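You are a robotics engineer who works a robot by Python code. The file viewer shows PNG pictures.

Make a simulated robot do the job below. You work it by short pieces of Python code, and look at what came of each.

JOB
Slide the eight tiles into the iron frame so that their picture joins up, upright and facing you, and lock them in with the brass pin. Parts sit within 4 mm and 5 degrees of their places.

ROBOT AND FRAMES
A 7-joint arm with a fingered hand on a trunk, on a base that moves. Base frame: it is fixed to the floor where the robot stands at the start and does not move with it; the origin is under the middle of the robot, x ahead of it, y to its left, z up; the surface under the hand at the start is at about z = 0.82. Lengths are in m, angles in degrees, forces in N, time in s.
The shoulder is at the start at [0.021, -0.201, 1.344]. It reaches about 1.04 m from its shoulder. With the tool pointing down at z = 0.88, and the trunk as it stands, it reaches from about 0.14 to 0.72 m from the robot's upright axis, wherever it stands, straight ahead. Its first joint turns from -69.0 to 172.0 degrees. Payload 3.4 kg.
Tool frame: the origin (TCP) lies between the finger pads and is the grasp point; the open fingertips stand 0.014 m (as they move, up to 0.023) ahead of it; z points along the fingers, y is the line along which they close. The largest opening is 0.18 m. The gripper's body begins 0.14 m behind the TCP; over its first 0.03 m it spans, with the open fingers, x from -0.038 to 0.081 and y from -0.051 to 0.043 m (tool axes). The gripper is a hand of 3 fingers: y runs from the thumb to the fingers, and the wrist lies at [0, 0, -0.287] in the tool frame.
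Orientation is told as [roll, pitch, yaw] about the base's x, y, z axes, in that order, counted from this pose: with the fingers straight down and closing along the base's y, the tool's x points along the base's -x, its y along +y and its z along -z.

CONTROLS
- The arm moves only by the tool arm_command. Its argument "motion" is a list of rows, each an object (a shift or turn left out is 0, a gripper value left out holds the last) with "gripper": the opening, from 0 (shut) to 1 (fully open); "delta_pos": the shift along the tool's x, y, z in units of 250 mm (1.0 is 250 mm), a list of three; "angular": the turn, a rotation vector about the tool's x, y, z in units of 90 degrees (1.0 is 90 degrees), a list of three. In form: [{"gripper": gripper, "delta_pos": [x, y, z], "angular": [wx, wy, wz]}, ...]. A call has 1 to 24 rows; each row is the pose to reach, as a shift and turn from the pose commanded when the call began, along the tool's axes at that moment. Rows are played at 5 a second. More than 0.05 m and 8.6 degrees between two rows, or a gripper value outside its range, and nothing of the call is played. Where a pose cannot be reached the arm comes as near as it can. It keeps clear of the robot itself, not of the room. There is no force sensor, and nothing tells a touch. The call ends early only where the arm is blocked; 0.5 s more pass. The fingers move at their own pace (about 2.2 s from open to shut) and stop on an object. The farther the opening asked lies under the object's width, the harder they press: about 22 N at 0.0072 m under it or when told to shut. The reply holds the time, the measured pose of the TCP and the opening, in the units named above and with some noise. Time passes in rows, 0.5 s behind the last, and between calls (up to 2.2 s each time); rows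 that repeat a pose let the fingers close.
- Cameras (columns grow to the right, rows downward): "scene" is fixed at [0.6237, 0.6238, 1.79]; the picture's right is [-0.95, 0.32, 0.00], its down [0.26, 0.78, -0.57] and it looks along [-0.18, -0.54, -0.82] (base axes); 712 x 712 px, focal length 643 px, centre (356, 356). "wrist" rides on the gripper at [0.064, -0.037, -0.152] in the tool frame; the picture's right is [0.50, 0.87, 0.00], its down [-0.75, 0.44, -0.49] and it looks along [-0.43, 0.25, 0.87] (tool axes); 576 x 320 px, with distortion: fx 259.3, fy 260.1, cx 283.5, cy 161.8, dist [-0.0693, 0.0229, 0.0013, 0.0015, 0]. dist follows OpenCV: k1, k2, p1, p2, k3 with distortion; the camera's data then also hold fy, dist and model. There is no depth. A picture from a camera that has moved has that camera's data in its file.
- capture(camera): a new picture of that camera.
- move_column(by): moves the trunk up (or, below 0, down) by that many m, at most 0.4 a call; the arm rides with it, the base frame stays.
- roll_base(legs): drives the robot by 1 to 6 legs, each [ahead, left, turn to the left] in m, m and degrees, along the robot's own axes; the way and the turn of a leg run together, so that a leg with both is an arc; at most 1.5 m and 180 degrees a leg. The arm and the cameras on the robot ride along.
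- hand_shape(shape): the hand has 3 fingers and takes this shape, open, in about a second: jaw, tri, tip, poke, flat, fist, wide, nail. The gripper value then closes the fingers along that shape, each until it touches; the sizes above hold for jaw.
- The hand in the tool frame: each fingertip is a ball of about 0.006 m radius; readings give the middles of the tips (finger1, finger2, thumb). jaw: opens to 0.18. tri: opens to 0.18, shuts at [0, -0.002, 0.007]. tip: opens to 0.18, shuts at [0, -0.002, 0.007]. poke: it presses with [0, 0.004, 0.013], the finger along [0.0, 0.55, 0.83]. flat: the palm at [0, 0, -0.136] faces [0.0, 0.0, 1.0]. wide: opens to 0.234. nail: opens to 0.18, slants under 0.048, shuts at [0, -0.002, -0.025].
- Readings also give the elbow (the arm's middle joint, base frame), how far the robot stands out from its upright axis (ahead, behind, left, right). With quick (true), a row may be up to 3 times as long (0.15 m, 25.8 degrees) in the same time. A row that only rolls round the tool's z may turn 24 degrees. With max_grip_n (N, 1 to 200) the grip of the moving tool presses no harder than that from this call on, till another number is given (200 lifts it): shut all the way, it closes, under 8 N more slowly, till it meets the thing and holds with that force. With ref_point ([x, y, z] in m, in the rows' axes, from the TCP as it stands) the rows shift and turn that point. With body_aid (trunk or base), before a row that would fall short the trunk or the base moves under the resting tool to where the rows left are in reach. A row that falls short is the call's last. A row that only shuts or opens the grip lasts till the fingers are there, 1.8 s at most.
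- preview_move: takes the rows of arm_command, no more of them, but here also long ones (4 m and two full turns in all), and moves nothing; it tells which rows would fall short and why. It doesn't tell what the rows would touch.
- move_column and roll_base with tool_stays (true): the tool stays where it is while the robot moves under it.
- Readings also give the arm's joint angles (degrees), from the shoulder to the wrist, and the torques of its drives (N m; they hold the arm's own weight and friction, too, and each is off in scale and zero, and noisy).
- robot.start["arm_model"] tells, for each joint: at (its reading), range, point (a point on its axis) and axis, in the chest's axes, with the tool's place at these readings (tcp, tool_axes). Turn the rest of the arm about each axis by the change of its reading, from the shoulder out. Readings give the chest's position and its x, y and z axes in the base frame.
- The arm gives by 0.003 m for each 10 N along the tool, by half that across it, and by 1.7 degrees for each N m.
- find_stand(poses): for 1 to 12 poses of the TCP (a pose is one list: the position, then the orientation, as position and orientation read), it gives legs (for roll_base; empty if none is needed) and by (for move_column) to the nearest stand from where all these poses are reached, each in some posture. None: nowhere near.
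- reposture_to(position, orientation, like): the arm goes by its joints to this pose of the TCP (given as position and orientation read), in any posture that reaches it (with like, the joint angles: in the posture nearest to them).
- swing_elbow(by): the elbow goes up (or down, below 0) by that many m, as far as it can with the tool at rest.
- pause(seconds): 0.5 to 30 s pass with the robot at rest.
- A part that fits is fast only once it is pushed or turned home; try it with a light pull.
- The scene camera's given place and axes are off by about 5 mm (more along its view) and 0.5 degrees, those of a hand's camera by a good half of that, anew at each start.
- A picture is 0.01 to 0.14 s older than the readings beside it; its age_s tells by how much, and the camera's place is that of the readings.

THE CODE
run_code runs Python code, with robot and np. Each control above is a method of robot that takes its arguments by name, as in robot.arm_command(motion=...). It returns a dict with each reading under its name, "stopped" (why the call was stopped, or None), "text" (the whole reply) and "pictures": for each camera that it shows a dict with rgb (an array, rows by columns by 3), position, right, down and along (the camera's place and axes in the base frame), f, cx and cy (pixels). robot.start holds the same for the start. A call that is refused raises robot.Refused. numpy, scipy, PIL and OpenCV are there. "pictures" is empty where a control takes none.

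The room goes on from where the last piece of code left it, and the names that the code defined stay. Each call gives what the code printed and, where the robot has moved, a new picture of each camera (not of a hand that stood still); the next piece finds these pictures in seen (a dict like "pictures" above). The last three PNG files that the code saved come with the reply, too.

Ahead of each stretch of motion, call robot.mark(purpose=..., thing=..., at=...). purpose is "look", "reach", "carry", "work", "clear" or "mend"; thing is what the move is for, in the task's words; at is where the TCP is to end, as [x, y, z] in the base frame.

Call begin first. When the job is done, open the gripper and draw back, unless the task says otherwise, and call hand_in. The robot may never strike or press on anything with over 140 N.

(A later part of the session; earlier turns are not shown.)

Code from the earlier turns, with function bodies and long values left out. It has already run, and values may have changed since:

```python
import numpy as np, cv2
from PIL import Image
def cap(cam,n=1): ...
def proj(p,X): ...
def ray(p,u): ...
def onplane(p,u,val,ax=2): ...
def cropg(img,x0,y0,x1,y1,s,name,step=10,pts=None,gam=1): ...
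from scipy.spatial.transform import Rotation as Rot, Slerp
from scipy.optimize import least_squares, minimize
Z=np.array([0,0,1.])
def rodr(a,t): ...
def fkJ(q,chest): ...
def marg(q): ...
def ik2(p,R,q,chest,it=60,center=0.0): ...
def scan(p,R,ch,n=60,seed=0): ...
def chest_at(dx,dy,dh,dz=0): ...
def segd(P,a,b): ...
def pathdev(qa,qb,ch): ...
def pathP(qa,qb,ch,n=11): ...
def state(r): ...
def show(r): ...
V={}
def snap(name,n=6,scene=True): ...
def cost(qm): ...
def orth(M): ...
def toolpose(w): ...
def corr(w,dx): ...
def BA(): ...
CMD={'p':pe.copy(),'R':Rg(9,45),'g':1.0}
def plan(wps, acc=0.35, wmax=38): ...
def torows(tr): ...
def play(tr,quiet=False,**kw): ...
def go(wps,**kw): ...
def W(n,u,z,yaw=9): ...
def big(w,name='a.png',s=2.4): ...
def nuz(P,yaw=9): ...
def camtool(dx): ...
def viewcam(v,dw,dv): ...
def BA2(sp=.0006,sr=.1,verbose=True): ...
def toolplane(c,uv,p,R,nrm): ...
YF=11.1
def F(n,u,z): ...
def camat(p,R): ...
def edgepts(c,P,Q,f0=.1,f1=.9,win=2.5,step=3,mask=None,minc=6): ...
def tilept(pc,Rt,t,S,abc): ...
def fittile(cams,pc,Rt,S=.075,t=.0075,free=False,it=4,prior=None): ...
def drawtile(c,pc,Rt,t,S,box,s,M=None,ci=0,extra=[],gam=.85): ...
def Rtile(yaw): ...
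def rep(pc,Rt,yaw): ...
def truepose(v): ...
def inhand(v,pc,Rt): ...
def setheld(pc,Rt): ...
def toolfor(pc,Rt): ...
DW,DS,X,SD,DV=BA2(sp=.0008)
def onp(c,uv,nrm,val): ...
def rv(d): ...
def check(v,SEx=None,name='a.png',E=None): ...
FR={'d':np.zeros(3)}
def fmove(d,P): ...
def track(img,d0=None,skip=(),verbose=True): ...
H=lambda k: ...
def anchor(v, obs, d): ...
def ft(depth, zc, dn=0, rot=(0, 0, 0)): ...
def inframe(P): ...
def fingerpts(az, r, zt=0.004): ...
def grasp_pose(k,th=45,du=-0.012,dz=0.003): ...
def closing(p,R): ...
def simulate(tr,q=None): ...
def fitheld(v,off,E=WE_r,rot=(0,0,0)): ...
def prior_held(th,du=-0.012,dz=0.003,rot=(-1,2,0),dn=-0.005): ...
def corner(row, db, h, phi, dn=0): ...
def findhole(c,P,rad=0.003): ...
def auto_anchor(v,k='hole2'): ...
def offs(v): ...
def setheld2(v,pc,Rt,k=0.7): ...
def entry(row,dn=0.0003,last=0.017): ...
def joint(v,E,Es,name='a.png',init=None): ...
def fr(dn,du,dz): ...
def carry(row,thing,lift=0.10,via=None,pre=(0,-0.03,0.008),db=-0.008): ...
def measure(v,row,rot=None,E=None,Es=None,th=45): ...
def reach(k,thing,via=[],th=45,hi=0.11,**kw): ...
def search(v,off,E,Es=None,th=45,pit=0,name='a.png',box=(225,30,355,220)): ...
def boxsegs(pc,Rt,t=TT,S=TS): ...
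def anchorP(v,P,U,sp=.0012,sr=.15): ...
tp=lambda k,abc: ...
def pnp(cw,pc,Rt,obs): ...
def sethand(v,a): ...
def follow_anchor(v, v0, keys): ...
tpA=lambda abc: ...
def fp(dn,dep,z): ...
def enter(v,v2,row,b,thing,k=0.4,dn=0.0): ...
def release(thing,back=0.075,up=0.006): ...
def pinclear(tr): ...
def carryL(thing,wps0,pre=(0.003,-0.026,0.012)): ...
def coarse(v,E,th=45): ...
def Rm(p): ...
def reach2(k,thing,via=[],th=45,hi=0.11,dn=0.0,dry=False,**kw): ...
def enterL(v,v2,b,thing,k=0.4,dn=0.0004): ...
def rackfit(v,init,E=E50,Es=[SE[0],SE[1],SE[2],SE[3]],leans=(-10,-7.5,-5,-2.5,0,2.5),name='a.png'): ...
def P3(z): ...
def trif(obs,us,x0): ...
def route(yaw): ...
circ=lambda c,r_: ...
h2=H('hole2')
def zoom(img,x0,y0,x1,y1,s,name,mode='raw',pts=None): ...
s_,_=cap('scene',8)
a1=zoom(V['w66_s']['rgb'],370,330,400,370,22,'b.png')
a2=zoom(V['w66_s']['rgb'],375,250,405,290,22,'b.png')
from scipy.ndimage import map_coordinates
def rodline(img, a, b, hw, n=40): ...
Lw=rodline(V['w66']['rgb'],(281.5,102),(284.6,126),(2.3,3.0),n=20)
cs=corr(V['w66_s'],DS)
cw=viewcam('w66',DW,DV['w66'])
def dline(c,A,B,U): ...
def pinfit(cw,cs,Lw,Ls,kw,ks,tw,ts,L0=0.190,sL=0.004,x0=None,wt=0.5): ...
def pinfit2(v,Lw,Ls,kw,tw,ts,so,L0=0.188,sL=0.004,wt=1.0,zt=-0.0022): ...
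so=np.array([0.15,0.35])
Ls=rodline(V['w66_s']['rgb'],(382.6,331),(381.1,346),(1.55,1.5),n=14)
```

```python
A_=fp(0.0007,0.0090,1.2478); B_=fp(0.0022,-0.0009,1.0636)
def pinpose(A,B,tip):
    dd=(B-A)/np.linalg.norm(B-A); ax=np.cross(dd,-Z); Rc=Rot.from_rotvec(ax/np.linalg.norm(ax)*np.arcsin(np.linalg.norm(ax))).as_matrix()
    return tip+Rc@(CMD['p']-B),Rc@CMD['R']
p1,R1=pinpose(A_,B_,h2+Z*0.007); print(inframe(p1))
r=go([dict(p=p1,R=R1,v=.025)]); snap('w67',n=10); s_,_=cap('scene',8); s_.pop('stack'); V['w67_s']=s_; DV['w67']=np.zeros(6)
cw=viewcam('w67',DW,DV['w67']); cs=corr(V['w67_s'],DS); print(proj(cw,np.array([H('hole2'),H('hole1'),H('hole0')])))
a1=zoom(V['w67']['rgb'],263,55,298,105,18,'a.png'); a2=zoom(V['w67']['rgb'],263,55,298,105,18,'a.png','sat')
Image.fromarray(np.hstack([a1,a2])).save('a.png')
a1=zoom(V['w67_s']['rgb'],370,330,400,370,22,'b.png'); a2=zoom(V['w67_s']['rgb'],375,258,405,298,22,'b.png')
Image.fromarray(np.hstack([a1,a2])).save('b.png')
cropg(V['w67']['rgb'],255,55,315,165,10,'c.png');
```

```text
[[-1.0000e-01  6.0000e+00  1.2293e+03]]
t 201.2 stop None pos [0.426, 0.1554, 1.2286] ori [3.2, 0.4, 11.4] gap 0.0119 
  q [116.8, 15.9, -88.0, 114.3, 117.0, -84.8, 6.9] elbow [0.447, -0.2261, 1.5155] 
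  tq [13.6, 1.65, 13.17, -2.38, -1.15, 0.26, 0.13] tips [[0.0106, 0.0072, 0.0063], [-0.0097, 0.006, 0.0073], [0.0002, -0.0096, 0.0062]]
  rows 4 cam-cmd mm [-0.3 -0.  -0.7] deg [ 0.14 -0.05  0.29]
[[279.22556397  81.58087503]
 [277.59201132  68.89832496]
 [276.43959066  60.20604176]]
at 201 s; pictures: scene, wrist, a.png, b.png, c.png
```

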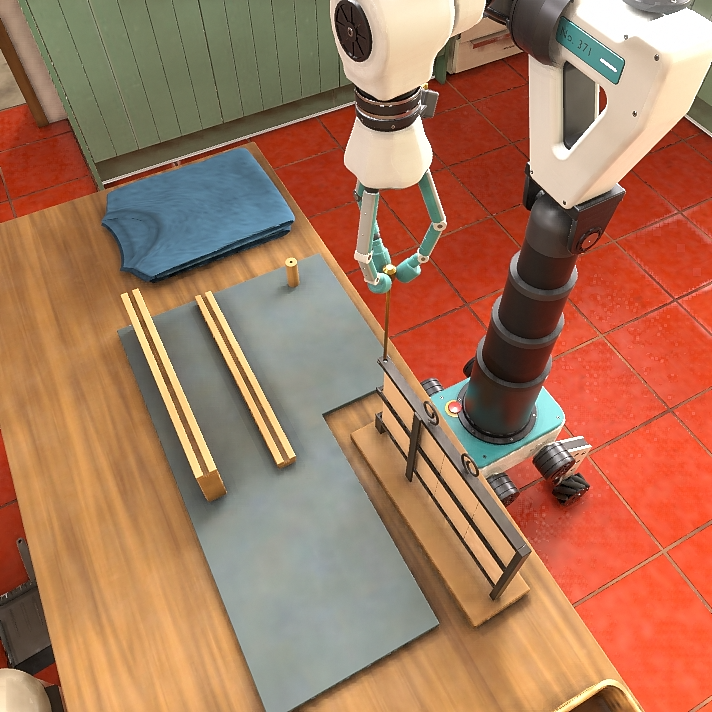

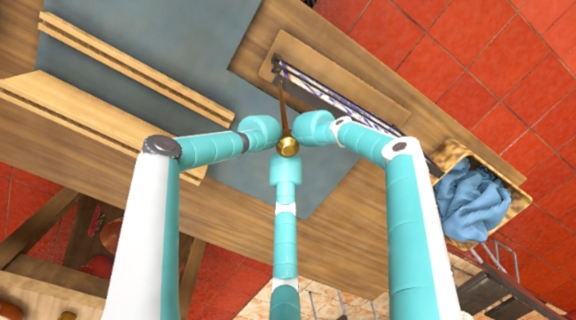

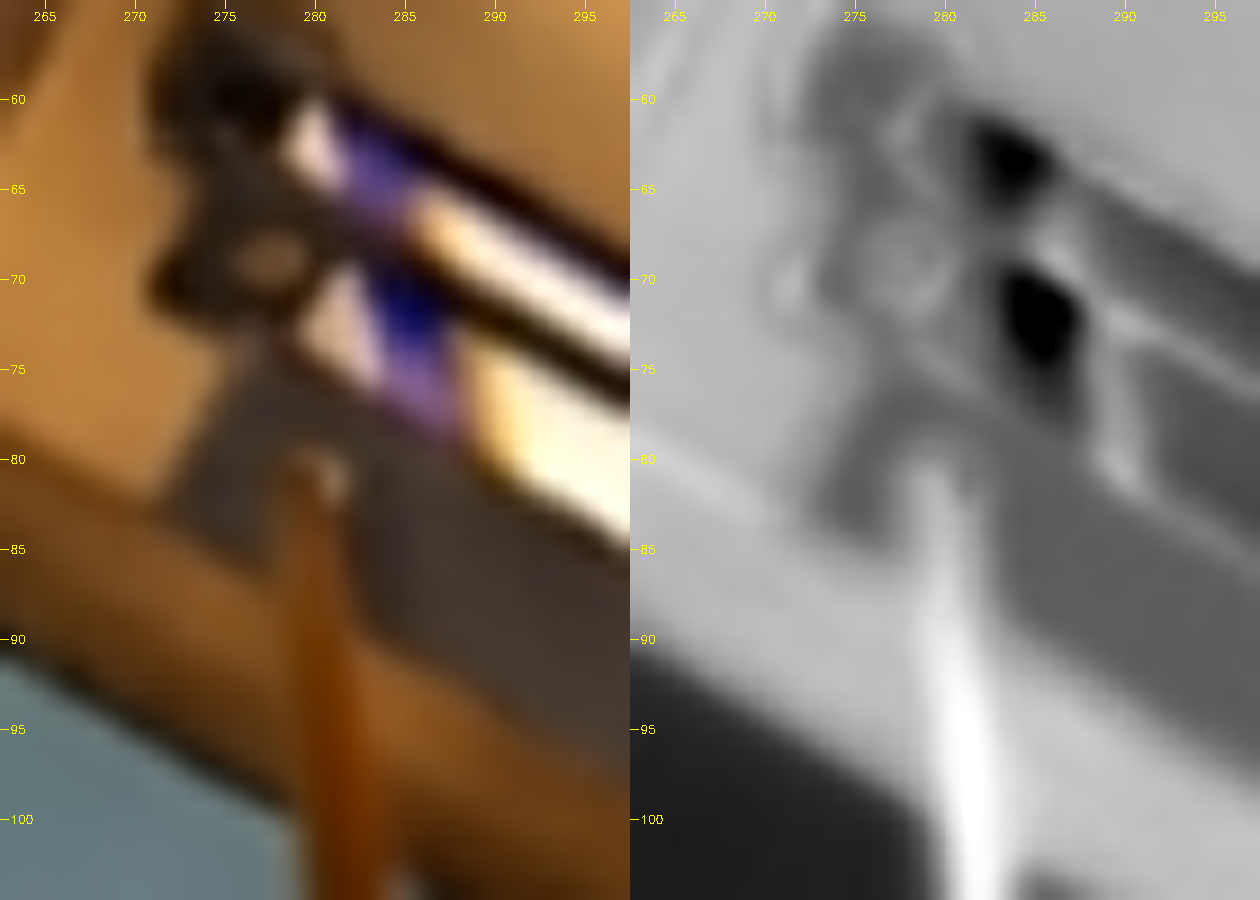

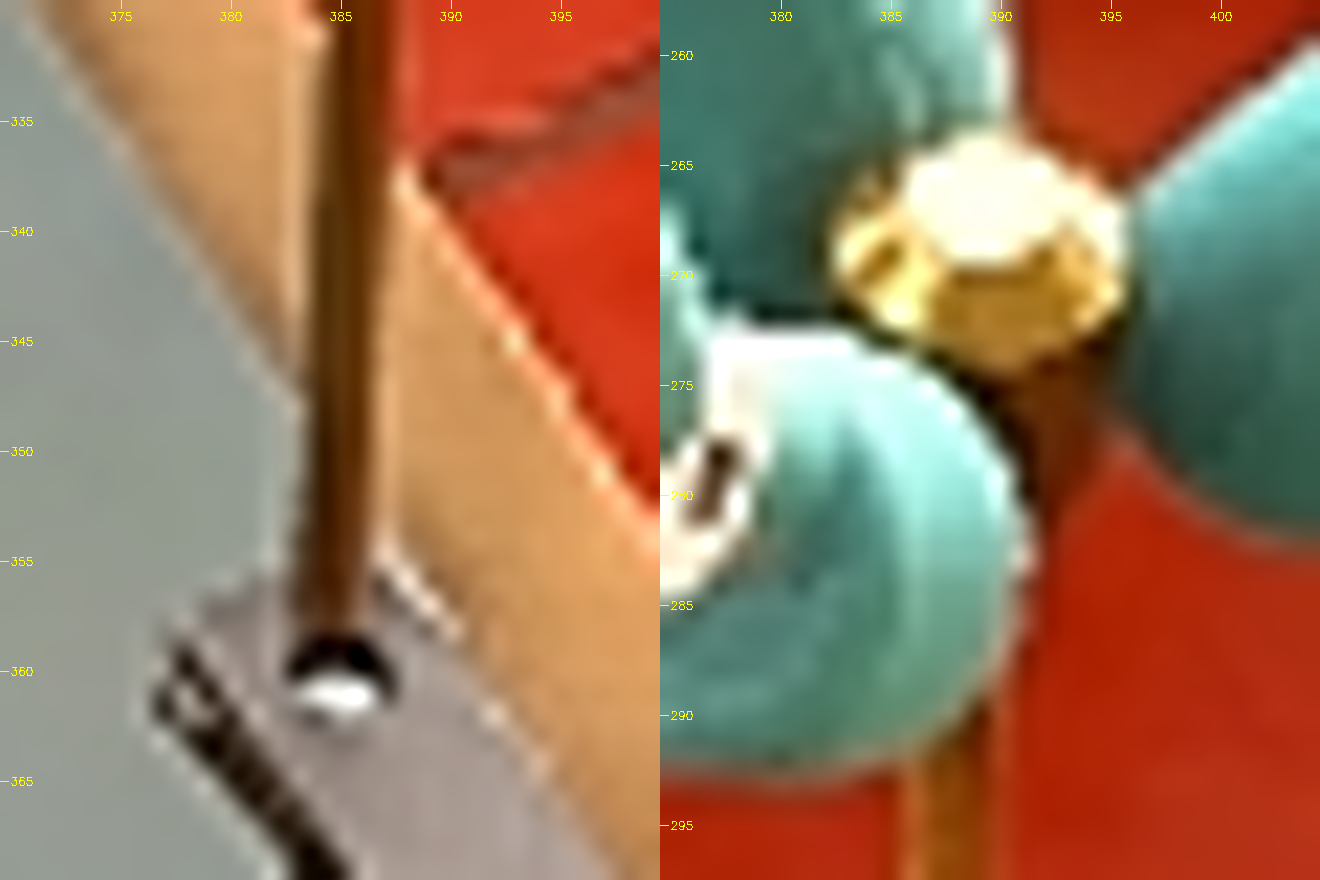

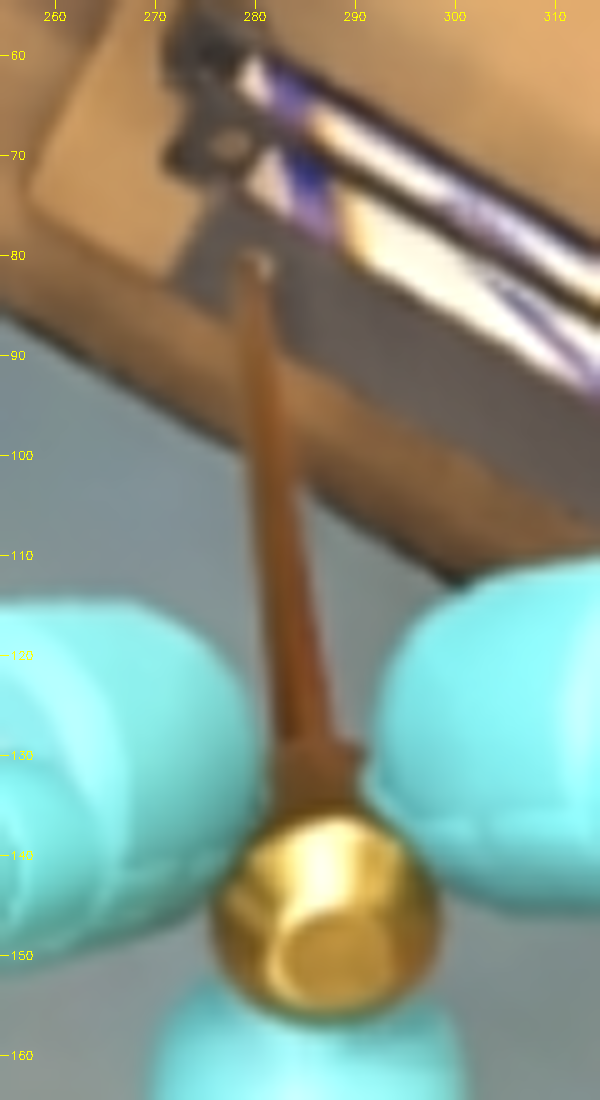

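```python
from scipy.ndimage import gaussian_filter
def synth(c,box,hole,A,B,rr,sig,th=0.004,rh=0.0032,k=6,rod=True):
    x0,y0,x1,y1=box; m=3
    xx,yy=np.meshgrid((np.arange((x1-x0+2*m)*k)+.5)/k-.5+x0-m,(np.arange((y1-y0+2*m)*k)+.5)/k-.5+y0-m)
    key=(id(c),box,k)
    if key not in synth.c: synth.c[key]=ray(c,np.c_[xx.ravel(),yy.ravel()])
    D=synth.c[key]; o=c['position']; px=np.linalg.norm(hole-o)/c['f']/k
    S=lambda x:np.clip(.5+x/px,0,1)
    pl=lambda z:o+D*((z-o[2])/D[:,2])[:,None]
    top=S(rh-np.linalg.norm((pl(hole[2])-hole)[:,:2],axis=1)); bot=S(rh-np.linalg.norm((pl(hole[2]-th)-hole)[:,:2],axis=1))
    ro=np.zeros(len(D))
    if rod:
        a=(B-A)/np.linalg.norm(B-A); Dp=D-np.outer(D@a,a); op=(o-B)-((o-B)@a)*a
        t=-(Dp@op)/(Dp*Dp).sum(1); tend=((B-o)@a)/(D@a); t=np.minimum(t,tend)
        ro=S(rr-np.linalg.norm(op+Dp*t[:,None],axis=1))
    L=[(1-top)*(1-ro),top*(1-bot)*(1-ro),top*bot*(1-ro),ro]; out=[]
    for l in L:
        l=gaussian_filter(l.reshape(xx.shape),sig*k); out.append(l[m*k:-m*k,m*k:-m*k].reshape(y1-y0,k,x1-x0,k).mean((1,3)))
    return np.stack(out,-1)
synth.c={}
def synres(c,box,M,mask):
    x0,y0,x1,y1=box; I=c['rgb'][y0:y1,x0:x1].astype(float); Am=M[mask]; col=np.linalg.solve(Am.T@Am+1e-3*np.eye(4),Am.T@I[mask]+1e-3*70)
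    return (Am@col-I[mask]).ravel(),col,M@col,I
def railmask(c,box,mar=0.0015,dmax=0.03):
    x0,y0,x1,y1=box; xx,yy=np.meshgrid(np.arange(x0,x1),np.arange(y0,y1)); q=inframe(onplane(c,np.c_[xx.ravel(),yy.ravel()],1.0427))/1e3
    return ((np.abs(q[:,0]-0.0003)<0.0078-mar)&(q[:,1]>mar)&(q[:,1]<dmax)).reshape(xx.shape)
c6=viewcam('w66',DW,DV['w66']); box=(279,76,293,88); mk=railmask(c6,box,0.002)
f=lambda x:synres(c6,box,synth(c6,box,h2+fr(x[0],x[1],0),None,None,0,x[2],rod=False),mk)[0]
s=least_squares(f,[0,0,.6],x_scale=[1e-3,1e-3,.3],diff_step=None,loss='soft_l1',f_scale=4); print('w66 hole',s.x*[1e3,1e3,1],np.sqrt(np.mean(s.fun**2)))
_,col6,Ms,I=synres(c6,box,synth(c6,box,h2+fr(s.x[0],s.x[1],0),None,None,0,s.x[2],rod=False),mk); print(col6.round())
hoff=s.x[:2].copy(); sig=s.x[2]
DV['w67']=np.zeros(6)
keys=[H('hole1'),H('hole0'),fp(-0.004,0.02,1.0),fp(-0.008,0.0,1.0427),fp(0.008,0.0,1.0427)]
anchorP('w67',[H('hole1'),H('hole0')],[(277.6,69.2),(276.6,60.1)])
c7=viewcam('w67',DW,DV['w67']); box=(273,76,287,88); mk=railmask(c7,box,0.002); p,R=truepose('w67')
rr_=ray(c7,(287.6,150.2))[0]; A7=c7['position']+rr_*((-0.0048-(c7['position']-p)@R[:,2])/(rr_@R[:,2])); print('top',inframe(A7))
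def f(x):
    M=synth(c7,box,h2+fr(x[0],x[1],0),A7,h2+fr(x[2],x[3],0.0063),x[4],sig); r_,col,_,_=synres(c7,box,M,mk)
    return np.r_[r_,(x[:2]-hoff)/0.0004*4,(col[:2]-col6[:2]).ravel()*.2,(col[2]-col6[2])*.1,(x[4]-.0022)/.0002*4]
s=least_squares(f,[*hoff,0,0,.0022],x_scale=1e-3,loss='soft_l1',f_scale=4); x=s.x; print('w67 hole, tip, r',(x*1e3).round(2),np.sqrt(np.mean(s.fun**2)))
_,col,Ms,I=synres(c7,box,synth(c7,box,h2+fr(x[0],x[1],0),A7,h2+fr(x[2],x[3],0.0063),x[4],sig),mk); print(col.round())
im=np.hstack([I,Ms,I*mk[...,None]]); Image.fromarray(cv2.resize(np.clip((im-50)*2.2,0,255).astype(np.uint8),None,fx=30,fy=30,interpolation=cv2.INTER_NEAREST)).save('a.png')
print('tip px',proj(c7,h2+fr(x[2],x[3],0.0063)),'hole px',proj(c7,h2+fr(x[0],x[1],0)))
Lw7=rodline(V['w67']['rgb'],(281.4,103),(284.6,126),(2.3,3.0),n=20); Ls7=rodline(V['w67_s']['rgb'],(385.4,339),(384.4,355),(1.55,1.5),n=16); print(Ls7.round(2))
A7b,B7=pinfit2('w67',Lw7,Ls7,(287.6,150.2),proj(c7,h2+fr(x[2],x[3],0.0063))[0],None,so,L0=0.185,sL=0.002,wt=.4,zt=-0.0048)
```

```text
w66 hole [0.14149659 0.2717609  0.49114139] 4.373953207817708
[[ 96.  84.  75.]
 [ 53.  34.  18.]
 [166. 131.  98.]
 [ 70.  70.  70.]]
w67 anchor nuz [-0.1 -0.1 -0. ] [-0.01 -0.01  0.  ] [ 0.1 -0.2 -0.1  0.2]
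top [[-3.0000e-01  6.8000e+00  1.2341e+03]]
w67 hole, tip, r [ 0.26  0.57 -1.07 -1.21  2.45] 4.060429102544975
[[ 95.  84.  76.]
 [ 62.  21.  -3.]
 [188. 166. 142.]
 [127.  93.  64.]]
tip px [[279.05046165  81.68667002]] hole px [[279.57759898  82.09491593]]
[[385.45 339.     3.7 ]
 [385.38 340.07   3.7 ]
 [385.32 341.14   3.5 ]
 [385.1  342.19   3.2 ]
 [385.08 343.26   3.1 ]
 [385.07 344.33   3.  ]
 [385.   345.4    3.  ]
 [384.93 346.47   3.2 ]
 [384.97 347.54   3.  ]
 [385.   348.61   3.  ]
 [384.93 349.68   3.  ]
 [384.97 350.75   3.  ]
 [384.85 351.82   3.1 ]
 [384.78 352.88   3.1 ]
 [384.57 353.94   3.6 ]
 [384.45 355.     3.5 ]]
top [-0.3, 6.8, 1234.1] tip [0.7, 7.3, 1046.9] sd [0.5 0.9 3.3] L 0.1872 tilt n,u [0.3  0.15] tail [ 1.1 -0.9  1.9] tipw [278.7  82.4] top in hand [ 0.3  2.6 -4.8] lines 0.18 -0.18
at 201 s; pictures: a.png
```

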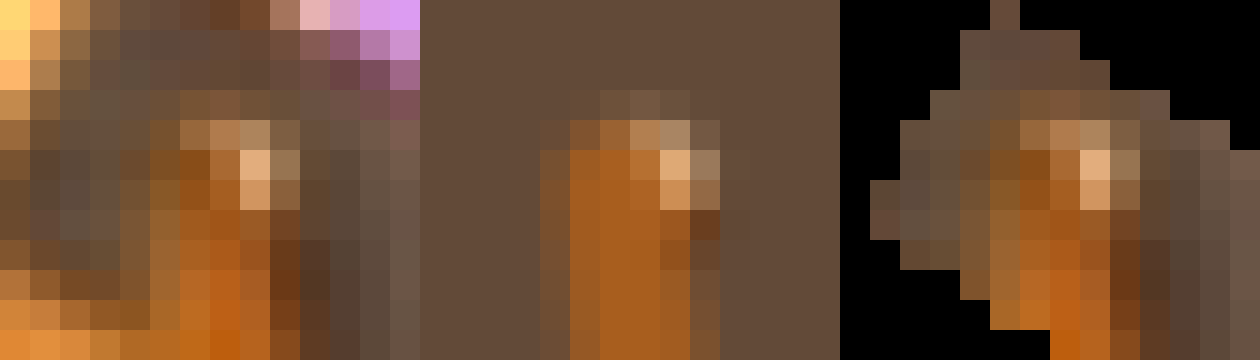

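```python
def pinlook(v,t=None):
    snap(v,n=10); s_,_=cap('scene',8); s_.pop('stack'); V[v+'_s']=s_; DV[v]=np.zeros(6)
    cw=viewcam(v,DW,DV[v]); u=proj(cw,np.array([H('hole2'),H('hole1'),H('hole0')])); print(u.round(1).tolist(),offs(v)); x,y=u[1].astype(int)
    a1=zoom(V[v]['rgb'],x-15,y-16,x+20,y+34,18,'a.png'); a2=zoom(V[v+'_s']['rgb'],370,330,400,375,20,'a.png')
    Image.fromarray(np.hstack([a1,a2])).save('a.png')
r=go([dict(p=CMD['p']+fr(0.0005,0.0014,-0.001),v=.01)]); pinlook('w68')
Ls8=rodline(V['w68_s']['rgb'],(385.6,339),(384.9,355),(1.55,1.5),n=9); print(Ls8.round(2))
```

```text
t 201.9 stop None pos [0.4262, 0.156, 1.2277] ori [3.2, 0.4, 11.4] gap 0.0119 
  q [117.3, 15.7, -88.7, 114.0, 117.2, -84.2, 6.6] elbow [0.4463, -0.2243, 1.519] 
  tq [14.19, 0.87, 12.74, -2.64, -1.13, 0.28, 0.16] tips [[0.01, 0.0056, 0.0072], [-0.0097, 0.006, 0.0073], [0.0002, -0.0096, 0.0062]]
  rows 2 cam-cmd mm [-0.3 -0.9 -0.6] deg [ 0.14 -0.05  0.29]
[[277.7, 79.5], [276.3, 67.1], [275.3, 58.6]] (array([1. , 0. , 0.5]), array([ 0.18, -0.07,  0.24]))
[[386.05 339.02   3.1 ]
 [386.01 341.02   3.  ]
 [386.02 343.03   3.  ]
 [385.99 345.03   3.1 ]
 [385.9  347.03   3.1 ]
 [385.56 349.02   3.8 ]
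 [385.57 351.02   3.6 ]
 [385.49 353.02   3.6 ]
 [385.35 355.02   3.7 ]]
at 202 s; pictures: scene, wrist, a.png
```

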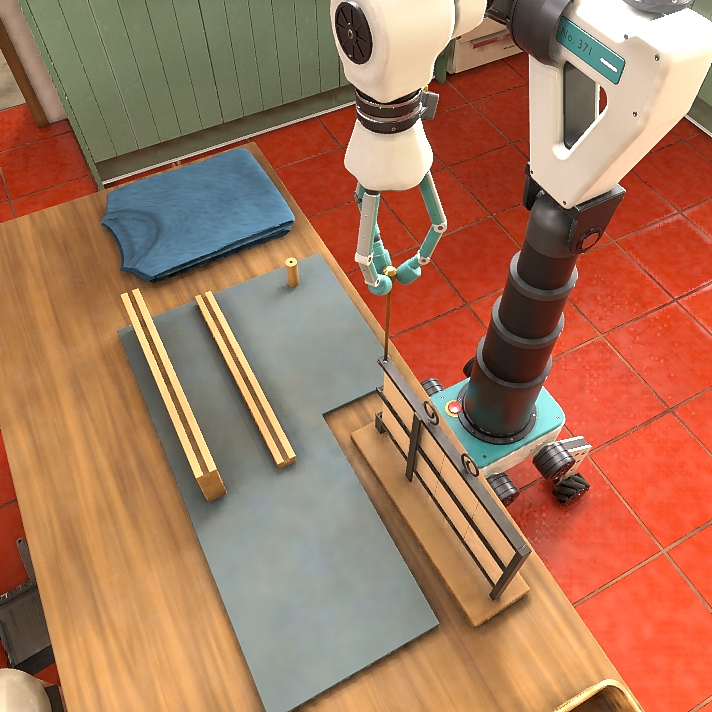

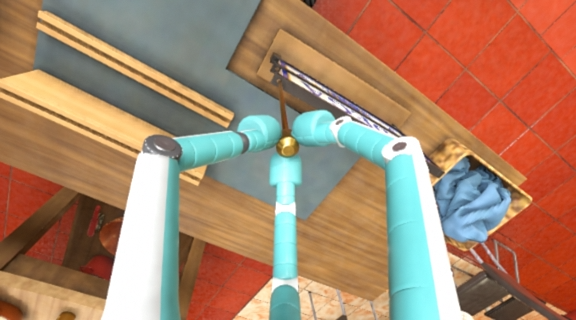

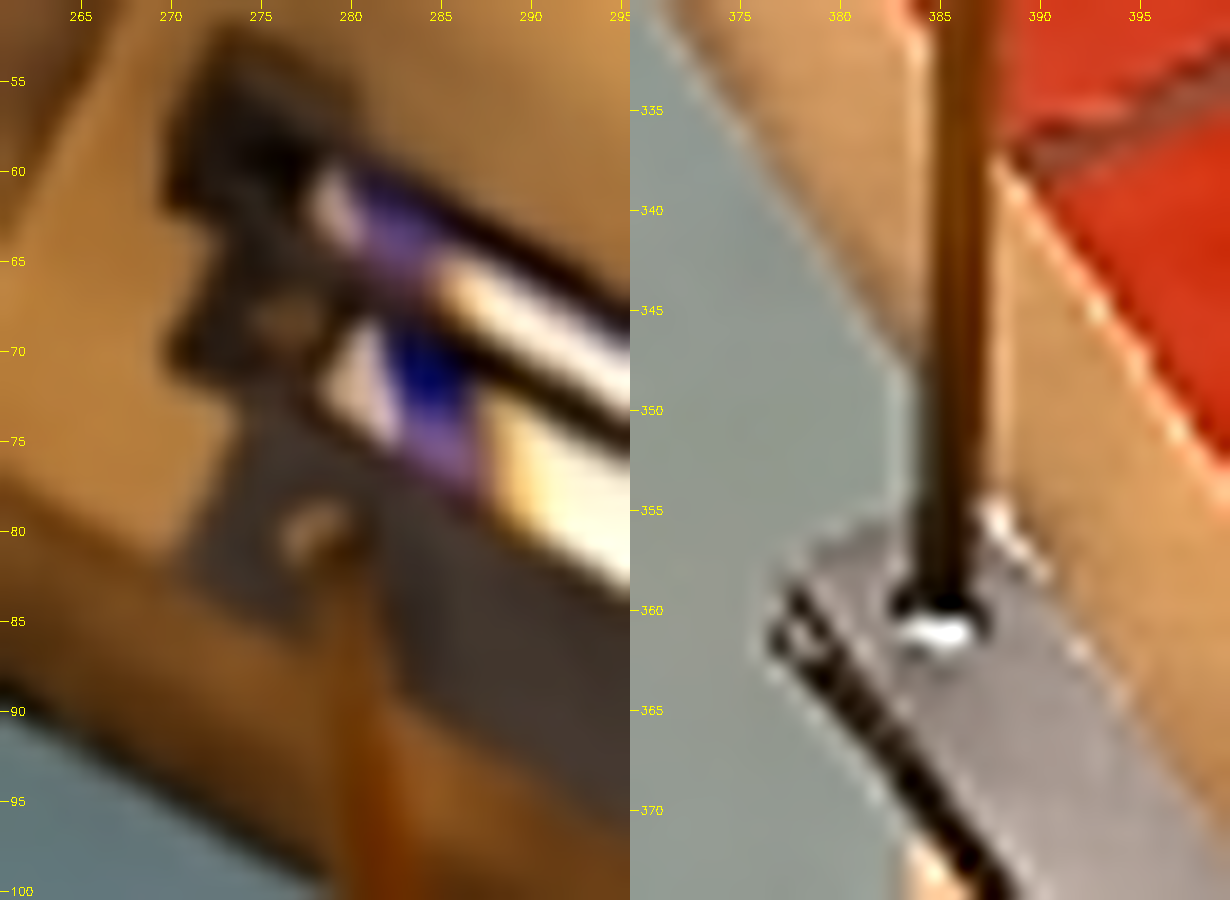

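```python
def tshift(a,b,c,h=7,Wn=4,k=8):
    def sub(im,h): 
        xx,yy=np.meshgrid(np.arange(-h*k,h*k+1)/k+c[0],np.arange(-h*k,h*k+1)/k+c[1]); return cv2.remap(im.astype(np.float32),xx.astype(np.float32),yy.astype(np.float32),cv2.INTER_CUBIC)
    m=cv2.matchTemplate(sub(b,h+Wn),sub(a,h),cv2.TM_CCOEFF_NORMED); j=np.unravel_index(m.argmax(),m.shape); return (np.array(j[::-1])/k-Wn),round(float(m.max()),3)
for c in [(277,66),(288,74),(270,78),(287,147),(283,115)]: print(c,tshift(V['w67']['rgb'],V['w68']['rgb'],c,h=6 if c[1]<100 else 9))
sh=tshift(V['w67']['rgb'],V['w68']['rgb'],(277,66),h=6)[0]
anchorP('w68',[H('hole1'),H('hole0')],[np.array((277.6,69.2))+sh,np.array((276.6,60.1))+sh]); print(offs('w68'))
c8=viewcam('w68',DW,DV['w68']); box=(272,75,286,87); mk=railmask(c8,box,0.002); p,R=truepose('w68')
rr_=ray(c8,(287.6,150.2))[0]; A8=c8['position']+rr_*((-0.0048-(c8['position']-p)@R[:,2])/(rr_@R[:,2])); print('top',inframe(A8))
def f(x):
    M=synth(c8,box,h2+fr(x[0],x[1],0),A8,h2+fr(x[2],x[3],0.003),x[4],sig); r_,col,_,_=synres(c8,box,M,mk)
    return np.r_[r_,(x[:2]-hoff)/0.0004*4,(col[:2]-col6[:2]).ravel()*.2,(col[2]-col6[2])*.3,(x[4]-.0022)/.0002*4]
s=least_squares(f,[*hoff,0,0,.0022],x_scale=1e-3,loss='soft_l1',f_scale=4); x=s.x; print('w68 hole, tip, r',(x*1e3).round(2),np.sqrt(np.mean(s.fun**2)))
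_,col,Ms,I=synres(c8,box,synth(c8,box,h2+fr(x[0],x[1],0),A8,h2+fr(x[2],x[3],0.003),x[4],sig),mk); print(col.round())
print('tip px',proj(c8,h2+fr(x[2],x[3],0.003)),'hole px',proj(c8,h2+fr(x[0],x[1],0)))
im=np.hstack([I,Ms]); Image.fromarray(cv2.resize(np.clip((im-50)*2.2,0,255).astype(np.uint8),None,fx=30,fy=30,interpolation=cv2.INTER_NEAREST)).save('a.png')
np.set_printoptions(linewidth=200)
for v in ('w66_s','w67_s','w68_s'): print(v); print(V[v]['rgb'][355:365,380:391].mean(2).round().astype(int))
```

```text
(277, 66) (array([-0.75 , -0.625]), 0.949)
(288, 74) (array([-1.  , -0.75]), 0.994)
(270, 78) (array([-1.25 , -0.625]), 0.989)
(287, 147) (array([0., 0.]), 0.999)
(283, 115) (array([ 0.   , -0.125]), 0.999)
w68 anchor nuz [-0.8 -1.1 -0.2] [-0.09  0.03  0.  ] [-0.1 -0.4 -0.1  0.1]
(array([ 0.2, -1.1,  0.2]), array([ 0.1 , -0.02,  0.24]))
top [[3.0000e-01 8.7000e+00 1.2335e+03]]
w68 hole, tip, r [ 0.36  0.45 -0.11  1.58  2.85] 5.014355411854748
[[ 93.  83.  75.]
 [ 58.  48.  33.]
 [159. 131. 104.]
 [111.  84.  59.]]
tip px [[279.41937977  81.81679758]] hole px [[278.40784351  81.15234142]]
w66_s
[[145 146 147 133 141 136 132 192 162 124 127]
 [151 126 135 129 139 139 132 137 209 114 113]
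 [119 120 128 146 150 150 144 148 149 199 117]
 [122 132 140 153 134 128 154 157 143 125 170]
 [134 134 151  75  14  11  24 132 158 151 134]
 [145 141 146  38  79  93  34  63 163 156 154]
 [139 143 144 160 223 235 239  95 158 154 154]
 [ 61 157 152 139 116 173 169 156 154 151 146]
 [ 52 109 161 163 153 143 150 154 151 153 148]
 [ 47  53 139 168 154 150 156 152 153 152 150]]
w67_s
[[149 153 168  92  49  58  97 185 159 121 125]
 [155 126 131  76  48  52  97  95 210 121 111]
 [117 118 132  72  59  58 110  99 125 204 119]
 [122 129 144  98  62  66 114 129 133 116 173]
 [136 132 151  72  15  21  15 118 150 142 137]
 [147 134 143  33  74  92  35  52 150 153 154]
 [141 137 137 147 220 236 239  81 142 149 153]
 [ 60 162 137 114 101 169 160 144 147 147 146]
 [ 52 102 142 129 119 119 128 148 148 151 149]
 [ 47  54 117 136 132 127 137 143 145 149 150]]
w68_s
[[149 151 156 145  58  40  39 129 204 118 126]
 [154 124 119 130  54  38  34  88 226 117 110]
 [118 115 122 141  50  36  36  99 134 204 117]
 [130 131 139 157  52  33  30 101 125 112 172]
 [141 134 149  71  36  25  30 128 141 131 133]
 [154 135 144  36  84  37  35  57 141 145 150]
 [145 143 140 157 223 242 242  77 136 143 148]
 [ 62 169 140 115  99 171 159 134 139 139 145]
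 [ 52 105 147 115 120 111 124 139 145 148 147]
 [ 47  54 119 125 127 123 134 137 145 147 150]]
at 202 s; pictures: a.png
```

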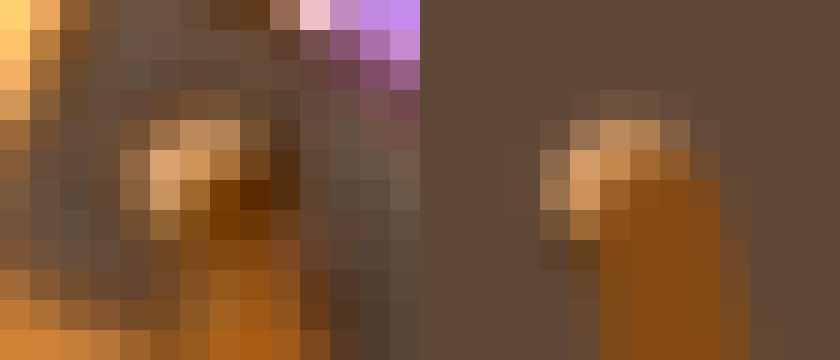

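```python
robot.mark(purpose='work',thing='brass pin',at=np.r_[CMD['p'][:2],1.06].tolist())
r=go([dict(p=CMD['p']+fr(0.0001,-0.0005,-0.002),v=.012),dict(p=CMD['p']+fr(0.0001,-0.0005,-0.010),v=.015)]); pinlook('w69')
for c in [(287,147),(283,115)]: print(c,tshift(V['w68']['rgb'],V['w69']['rgb'],c,h=9))
print(tshift(V['w68_s']['rgb'],V['w69_s']['rgb'],(389,270),h=6,Wn=7),proj(cs,A8)-proj(cs,A8-Z*0.01))
d=track(V['w69_s']['rgb'],skip=(0,1,8))
```

```text
t 203.0 stop None pos [0.4278, 0.1557, 1.2183] ori [3.2, 0.4, 11.4] gap 0.0119 
  q [116.5, 15.9, -89.3, 114.8, 116.2, -83.5, 6.9] elbow [0.45, -0.2251, 1.5148] 
  tq [13.37, 1.78, 12.73, -2.51, -1.1, 0.29, 0.13] tips [[0.01, 0.0056, 0.0072], [-0.0097, 0.006, 0.0073], [0.0002, -0.0096, 0.0062]]
  rows 4 cam-cmd mm [ 1.1 -0.7  0. ] deg [ 0.14 -0.05  0.29]
[[278.9, 81.7], [277.2, 68.6], [276.0, 59.8]] (array([ 1.3, -0.8,  0.8]), array([ 0.22, -0.  ,  0.25]))
(287, 147) (array([0., 0.]), 0.997)
(283, 115) (array([0.25, 1.  ]), 0.993)
(array([-1.5  ,  5.125]), 0.972) [[ 0.34871375 -5.79578913]]
frame moved mm [1.  5.9] deg 0.19 res {2: [0.0, 0.2], 3: [-0.0, -0.5], 4: [-0.2, -0.1], 5: [0.0, 0.2], 6: [0.0, 0.0], 7: [0.0, -0.0], 9: [0.0, -0.0], 10: [0.0, 0.0]}
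at 203 s; pictures: scene, wrist, a.png
```

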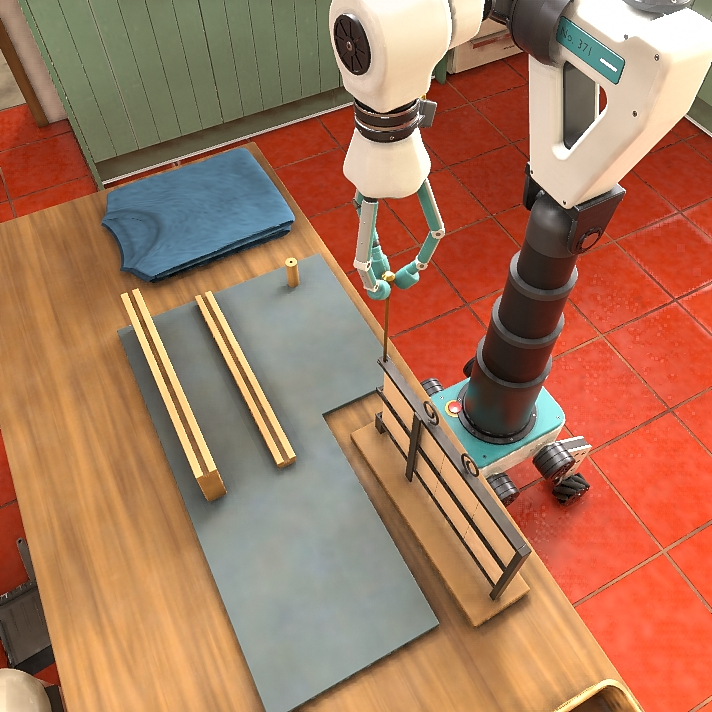

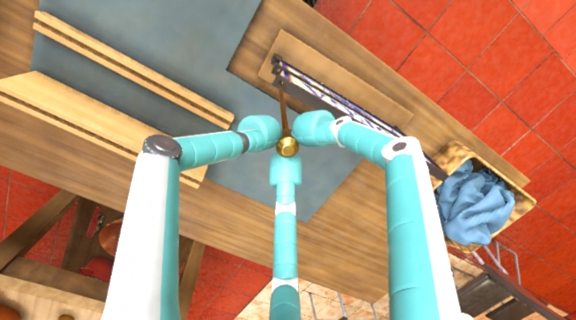

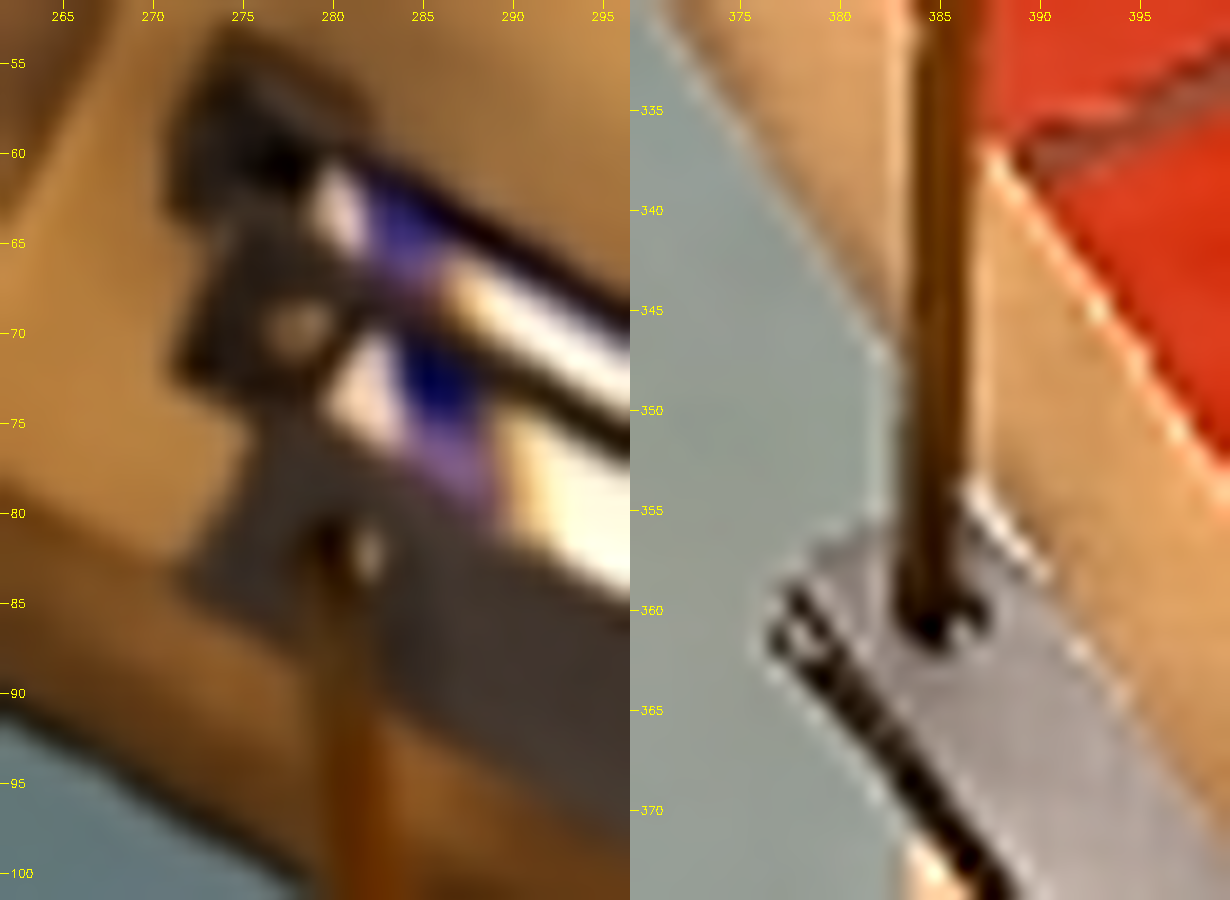

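```python
p0=CMD['p'].copy(); cor=fr(-0.0010,0.0007,0)
r=go([dict(p=p0+cor-Z*0.008,v=.03),dict(p=p0+cor-Z*0.069,v=.06)]); 
def pinlook2(v):
    snap(v,n=10); s_,_=cap('scene',6); s_.pop('stack'); V[v+'_s']=s_; DV[v]=np.zeros(6)
    cw=viewcam(v,DW,DV[v]); u=proj(cw,np.array([H('hole2'),H('hole1'),H('hole0')])); print(u.round(1).tolist(),offs(v)); x,y=u[1].astype(int)
    a1=zoom(V[v]['rgb'],x-20,y-22,x+25,y+38,16,'a.png'); a2=zoom(V[v+'_s']['rgb'],368,340,402,420,12,'a.png')
    Image.fromarray(np.hstack([a1,a2])).save('a.png')
    for c in [(287,147),(283,115)]: print(c,tshift(V['w68']['rgb'],V[v]['rgb'],c,h=9))
    track(V[v+'_s']['rgb'],skip=(0,1,8))
pinlook2('w70')
```

```text
t 205.0 stop None pos [0.4262, 0.1564, 1.1495] ori [3.2, 0.4, 11.4] gap 0.0112 
  q [111.9, 15.5, -94.8, 118.9, 108.8, -78.1, 9.7] elbow [0.4643, -0.2201, 1.4812] 
  tq [13.89, 0.29, 13.05, -1.96, -1.09, 0.31, 0.16] tips [[0.01, 0.0056, 0.0072], [-0.0097, 0.006, 0.0073], [-0.0003, -0.0102, 0.006]]
  rows 8 cam-cmd mm [ 0.6 -0.5  0.2] deg [ 0.14 -0.05  0.29]
[[278.8, 97.6], [276.9, 78.8], [275.6, 66.8]] (array([0.8, 0.5, 2.4]), array([ 0.2 , -0.09,  0.16]))
(287, 147) (array([-0.5 , -0.25]), 0.96)
(283, 115) (array([0.375, 4.   ]), 0.834)
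frame moved mm [1.1 5.9] deg 0.19 res {2: [0.2, 0.2], 3: [0.0, -0.3], 4: [-0.2, -0.2], 5: [0.0, 0.2], 6: [0.0, 0.0], 7: [-0.0, 0.0], 9: [-0.0, 0.0], 10: [0.0, 0.0]}
at 205 s; pictures: scene, wrist, a.png
```

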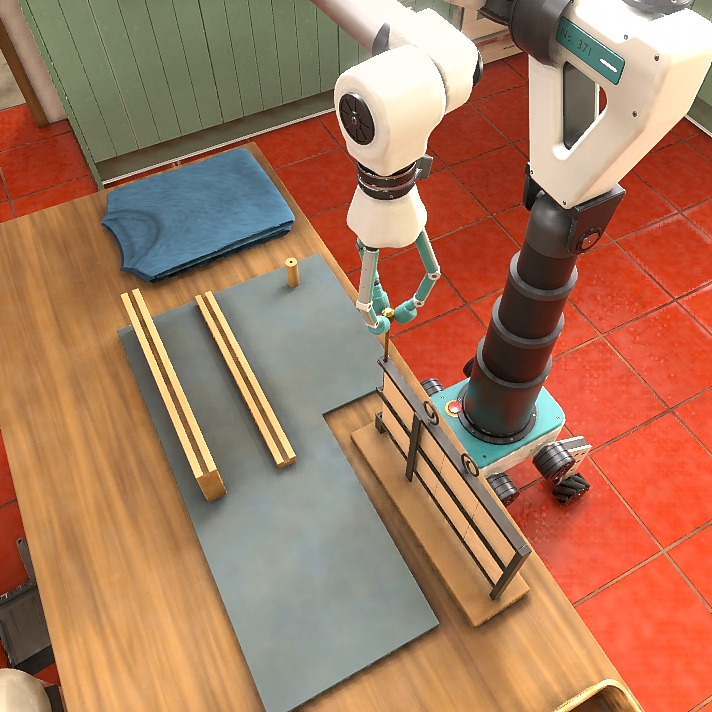

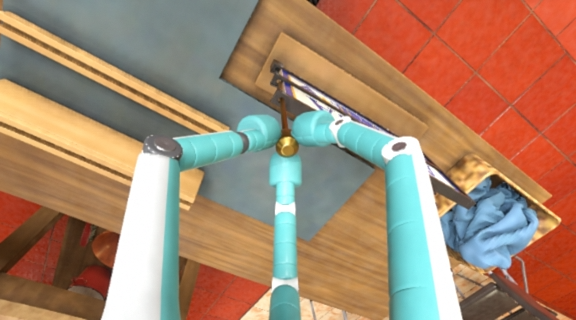

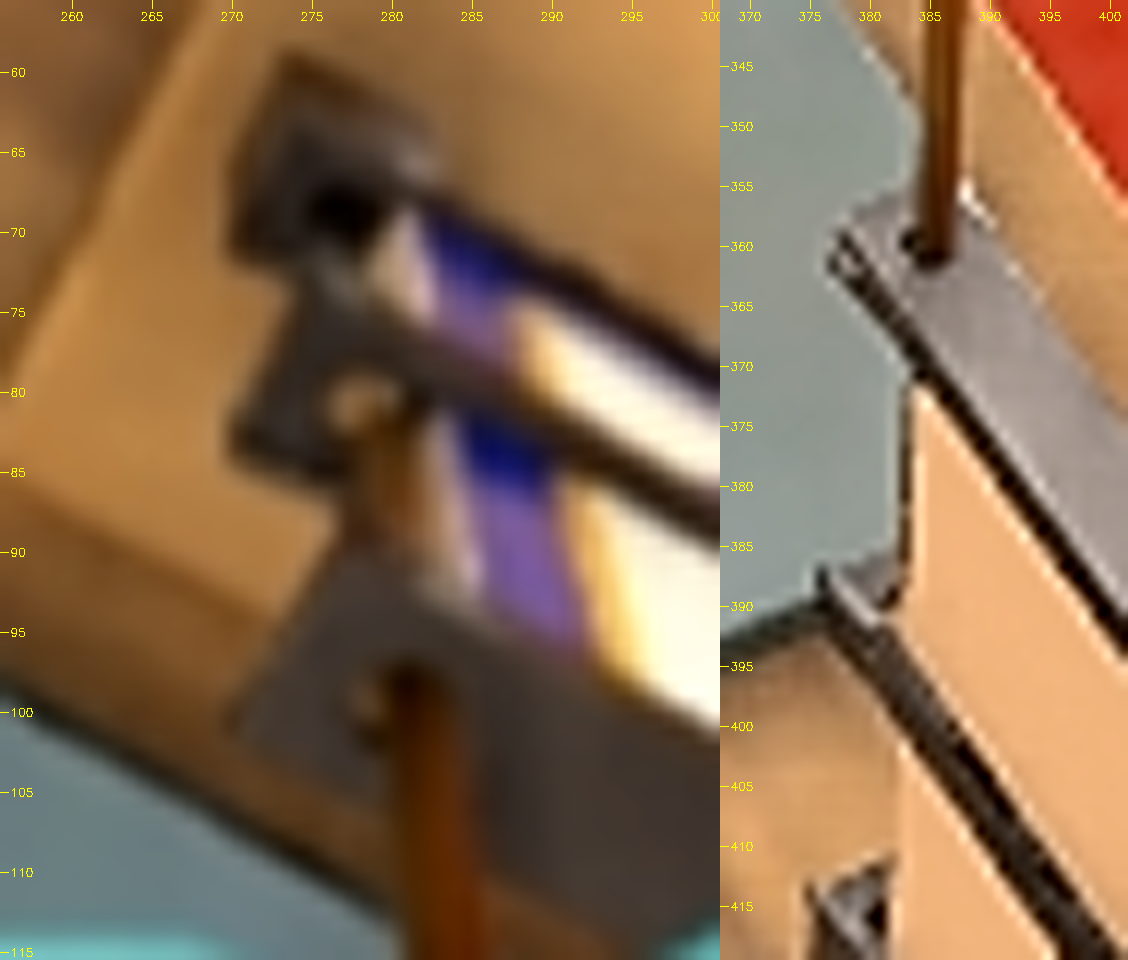

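```python
p0=CMD['p'].copy(); cor=fr(0.0003,-0.0011,0)
r=go([dict(p=p0+cor-Z*0.002,v=.008),dict(p=p0+cor-Z*0.012,v=.015)]); pinlook2('w71')
print(tshift(V['w70_s']['rgb'],V['w71_s']['rgb'],(388,313),h=5,Wn=8),proj(cs,p0)-proj(cs,p0-Z*0.012))
```

```text
t 206.3 stop None pos [0.4254, 0.1556, 1.1434] ori [3.5, 0.2, 11.4] gap 0.0116 
  q [111.2, 15.6, -95.3, 119.3, 107.6, -77.5, 9.9] elbow [0.4615, -0.2219, 1.4776] 
  tq [9.63, -2.28, 6.35, -0.65, -0.12, 0.28, 0.01] tips [[0.01, 0.0056, 0.0072], [-0.0083, 0.0061, 0.0063], [-0.0003, -0.0102, 0.006]]
  rows 5 cam-cmd mm [-0.7 -0.3  6.1] deg [ 0.47 -0.19  0.28]
!! t: 206.3
position: [0.4254, 0.1556, 1.1434]
orientation: [3.5, 0.2, 11.4]
finger_gap: 0.0116
shape: jaw
fingertips: [[0.01, 0.0056, 0.0072], [-0.0083, 0.0061, 0.0063], [-0.0003, -0.0102, 0.006]]
joint angles: [111.2, 15.6, -95.3, 119.3, 107.6, -77.5, 9.9]
joint torques: [9.63, -2.28, 6.35, -0.65, -0.12, 0.28, 0.01]
elbow: [0.4615, -0.2219, 1.4776]
joints allow a turn about the tool's z of: [200.0, -180.0]
trunk travel left (down, up): [-0.45, 0.092]
robot x, y, heading: [0.0463, -0.0149, 9.9]
stands out: [0.463, 0.279, 0.256, 0.344]
chest position: [0.0516, -0.0189, 1.3448]
chest axes: [[0.9852, 0.1713, -0.0063], [-0.1713, 0.9852, 0.0028], [0.0067, -0.0016, 1.0]]
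Traceback (most recent call last):
  File "code124", line 2, in <module>
    r=go([dict(p=p0+cor-Z*0.002,v=.008),dict(p=p0+cor-Z*0.012,v=.015)]); pinlook2('w71')
  File "code17", line 41, in go
    return play(tr,**kw)
  File "code17", line 36, in play
    print('!!',r['text']); raise RuntimeError('stopped or off')
                           ^^^^^^^^^^^^^^^^^^^^^^^^^^^^^^^^^^^^
RuntimeError: stopped or off
at 206 s; pictures: scene, wrist
```

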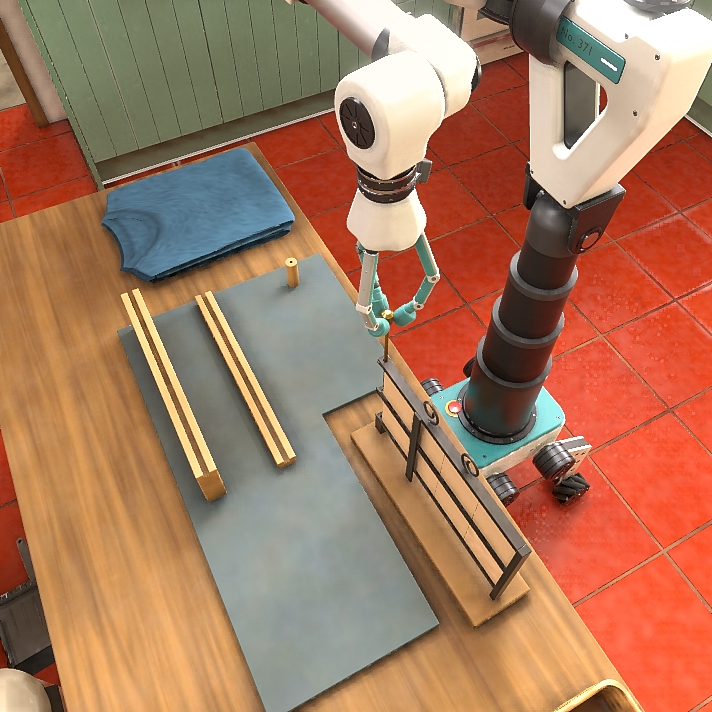

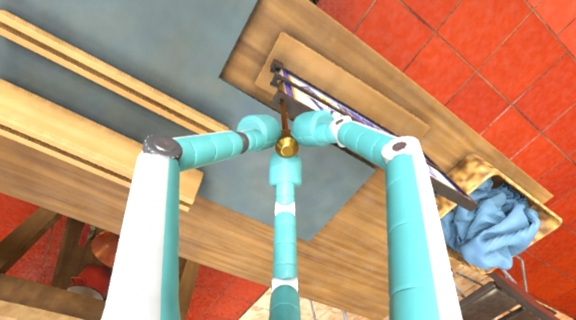

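```python
pinlook2('w71')
print(tshift(V['w70_s']['rgb'],V['w71_s']['rgb'],(388,313),h=5,Wn=8),proj(cs,p0)-proj(cs,p0-Z*0.012))
ims=[zoom(V[v]['rgb'],266,62,292,108,22,'b.png') for v in ('w70','w71')]; Image.fromarray(np.hstack(ims)).save('b.png')
ims=[cropg(V[v]['rgb'],262,90,312,165,11,'c.png') for v in ('w70','w71')]; Image.fromarray(np.hstack(ims)).save('c.png')
```

```text
[[279.5, 100.0], [277.3, 80.1], [275.9, 67.5]] (array([0.4, 1. , 6.1]), array([ 0.34, -0.24,  0.29]))
(287, 147) (array([-0.75,  0.25]), 0.946)
(283, 115) (array([0.375, 4.   ]), 0.822)
frame moved mm [1.  5.9] deg 0.17 res {2: [0.0, 0.2], 3: [-0.0, -0.3], 4: [-0.2, -0.1], 5: [0.0, 0.2], 6: [0.0, 0.0], 7: [0.0, -0.0], 9: [0.0, -0.0], 10: [0.0, 0.0]}
(array([-0.5  ,  2.125]), 0.977) [[ 0.35035707 -5.81457117]]
at 206 s; pictures: a.png, b.png, c.png
```

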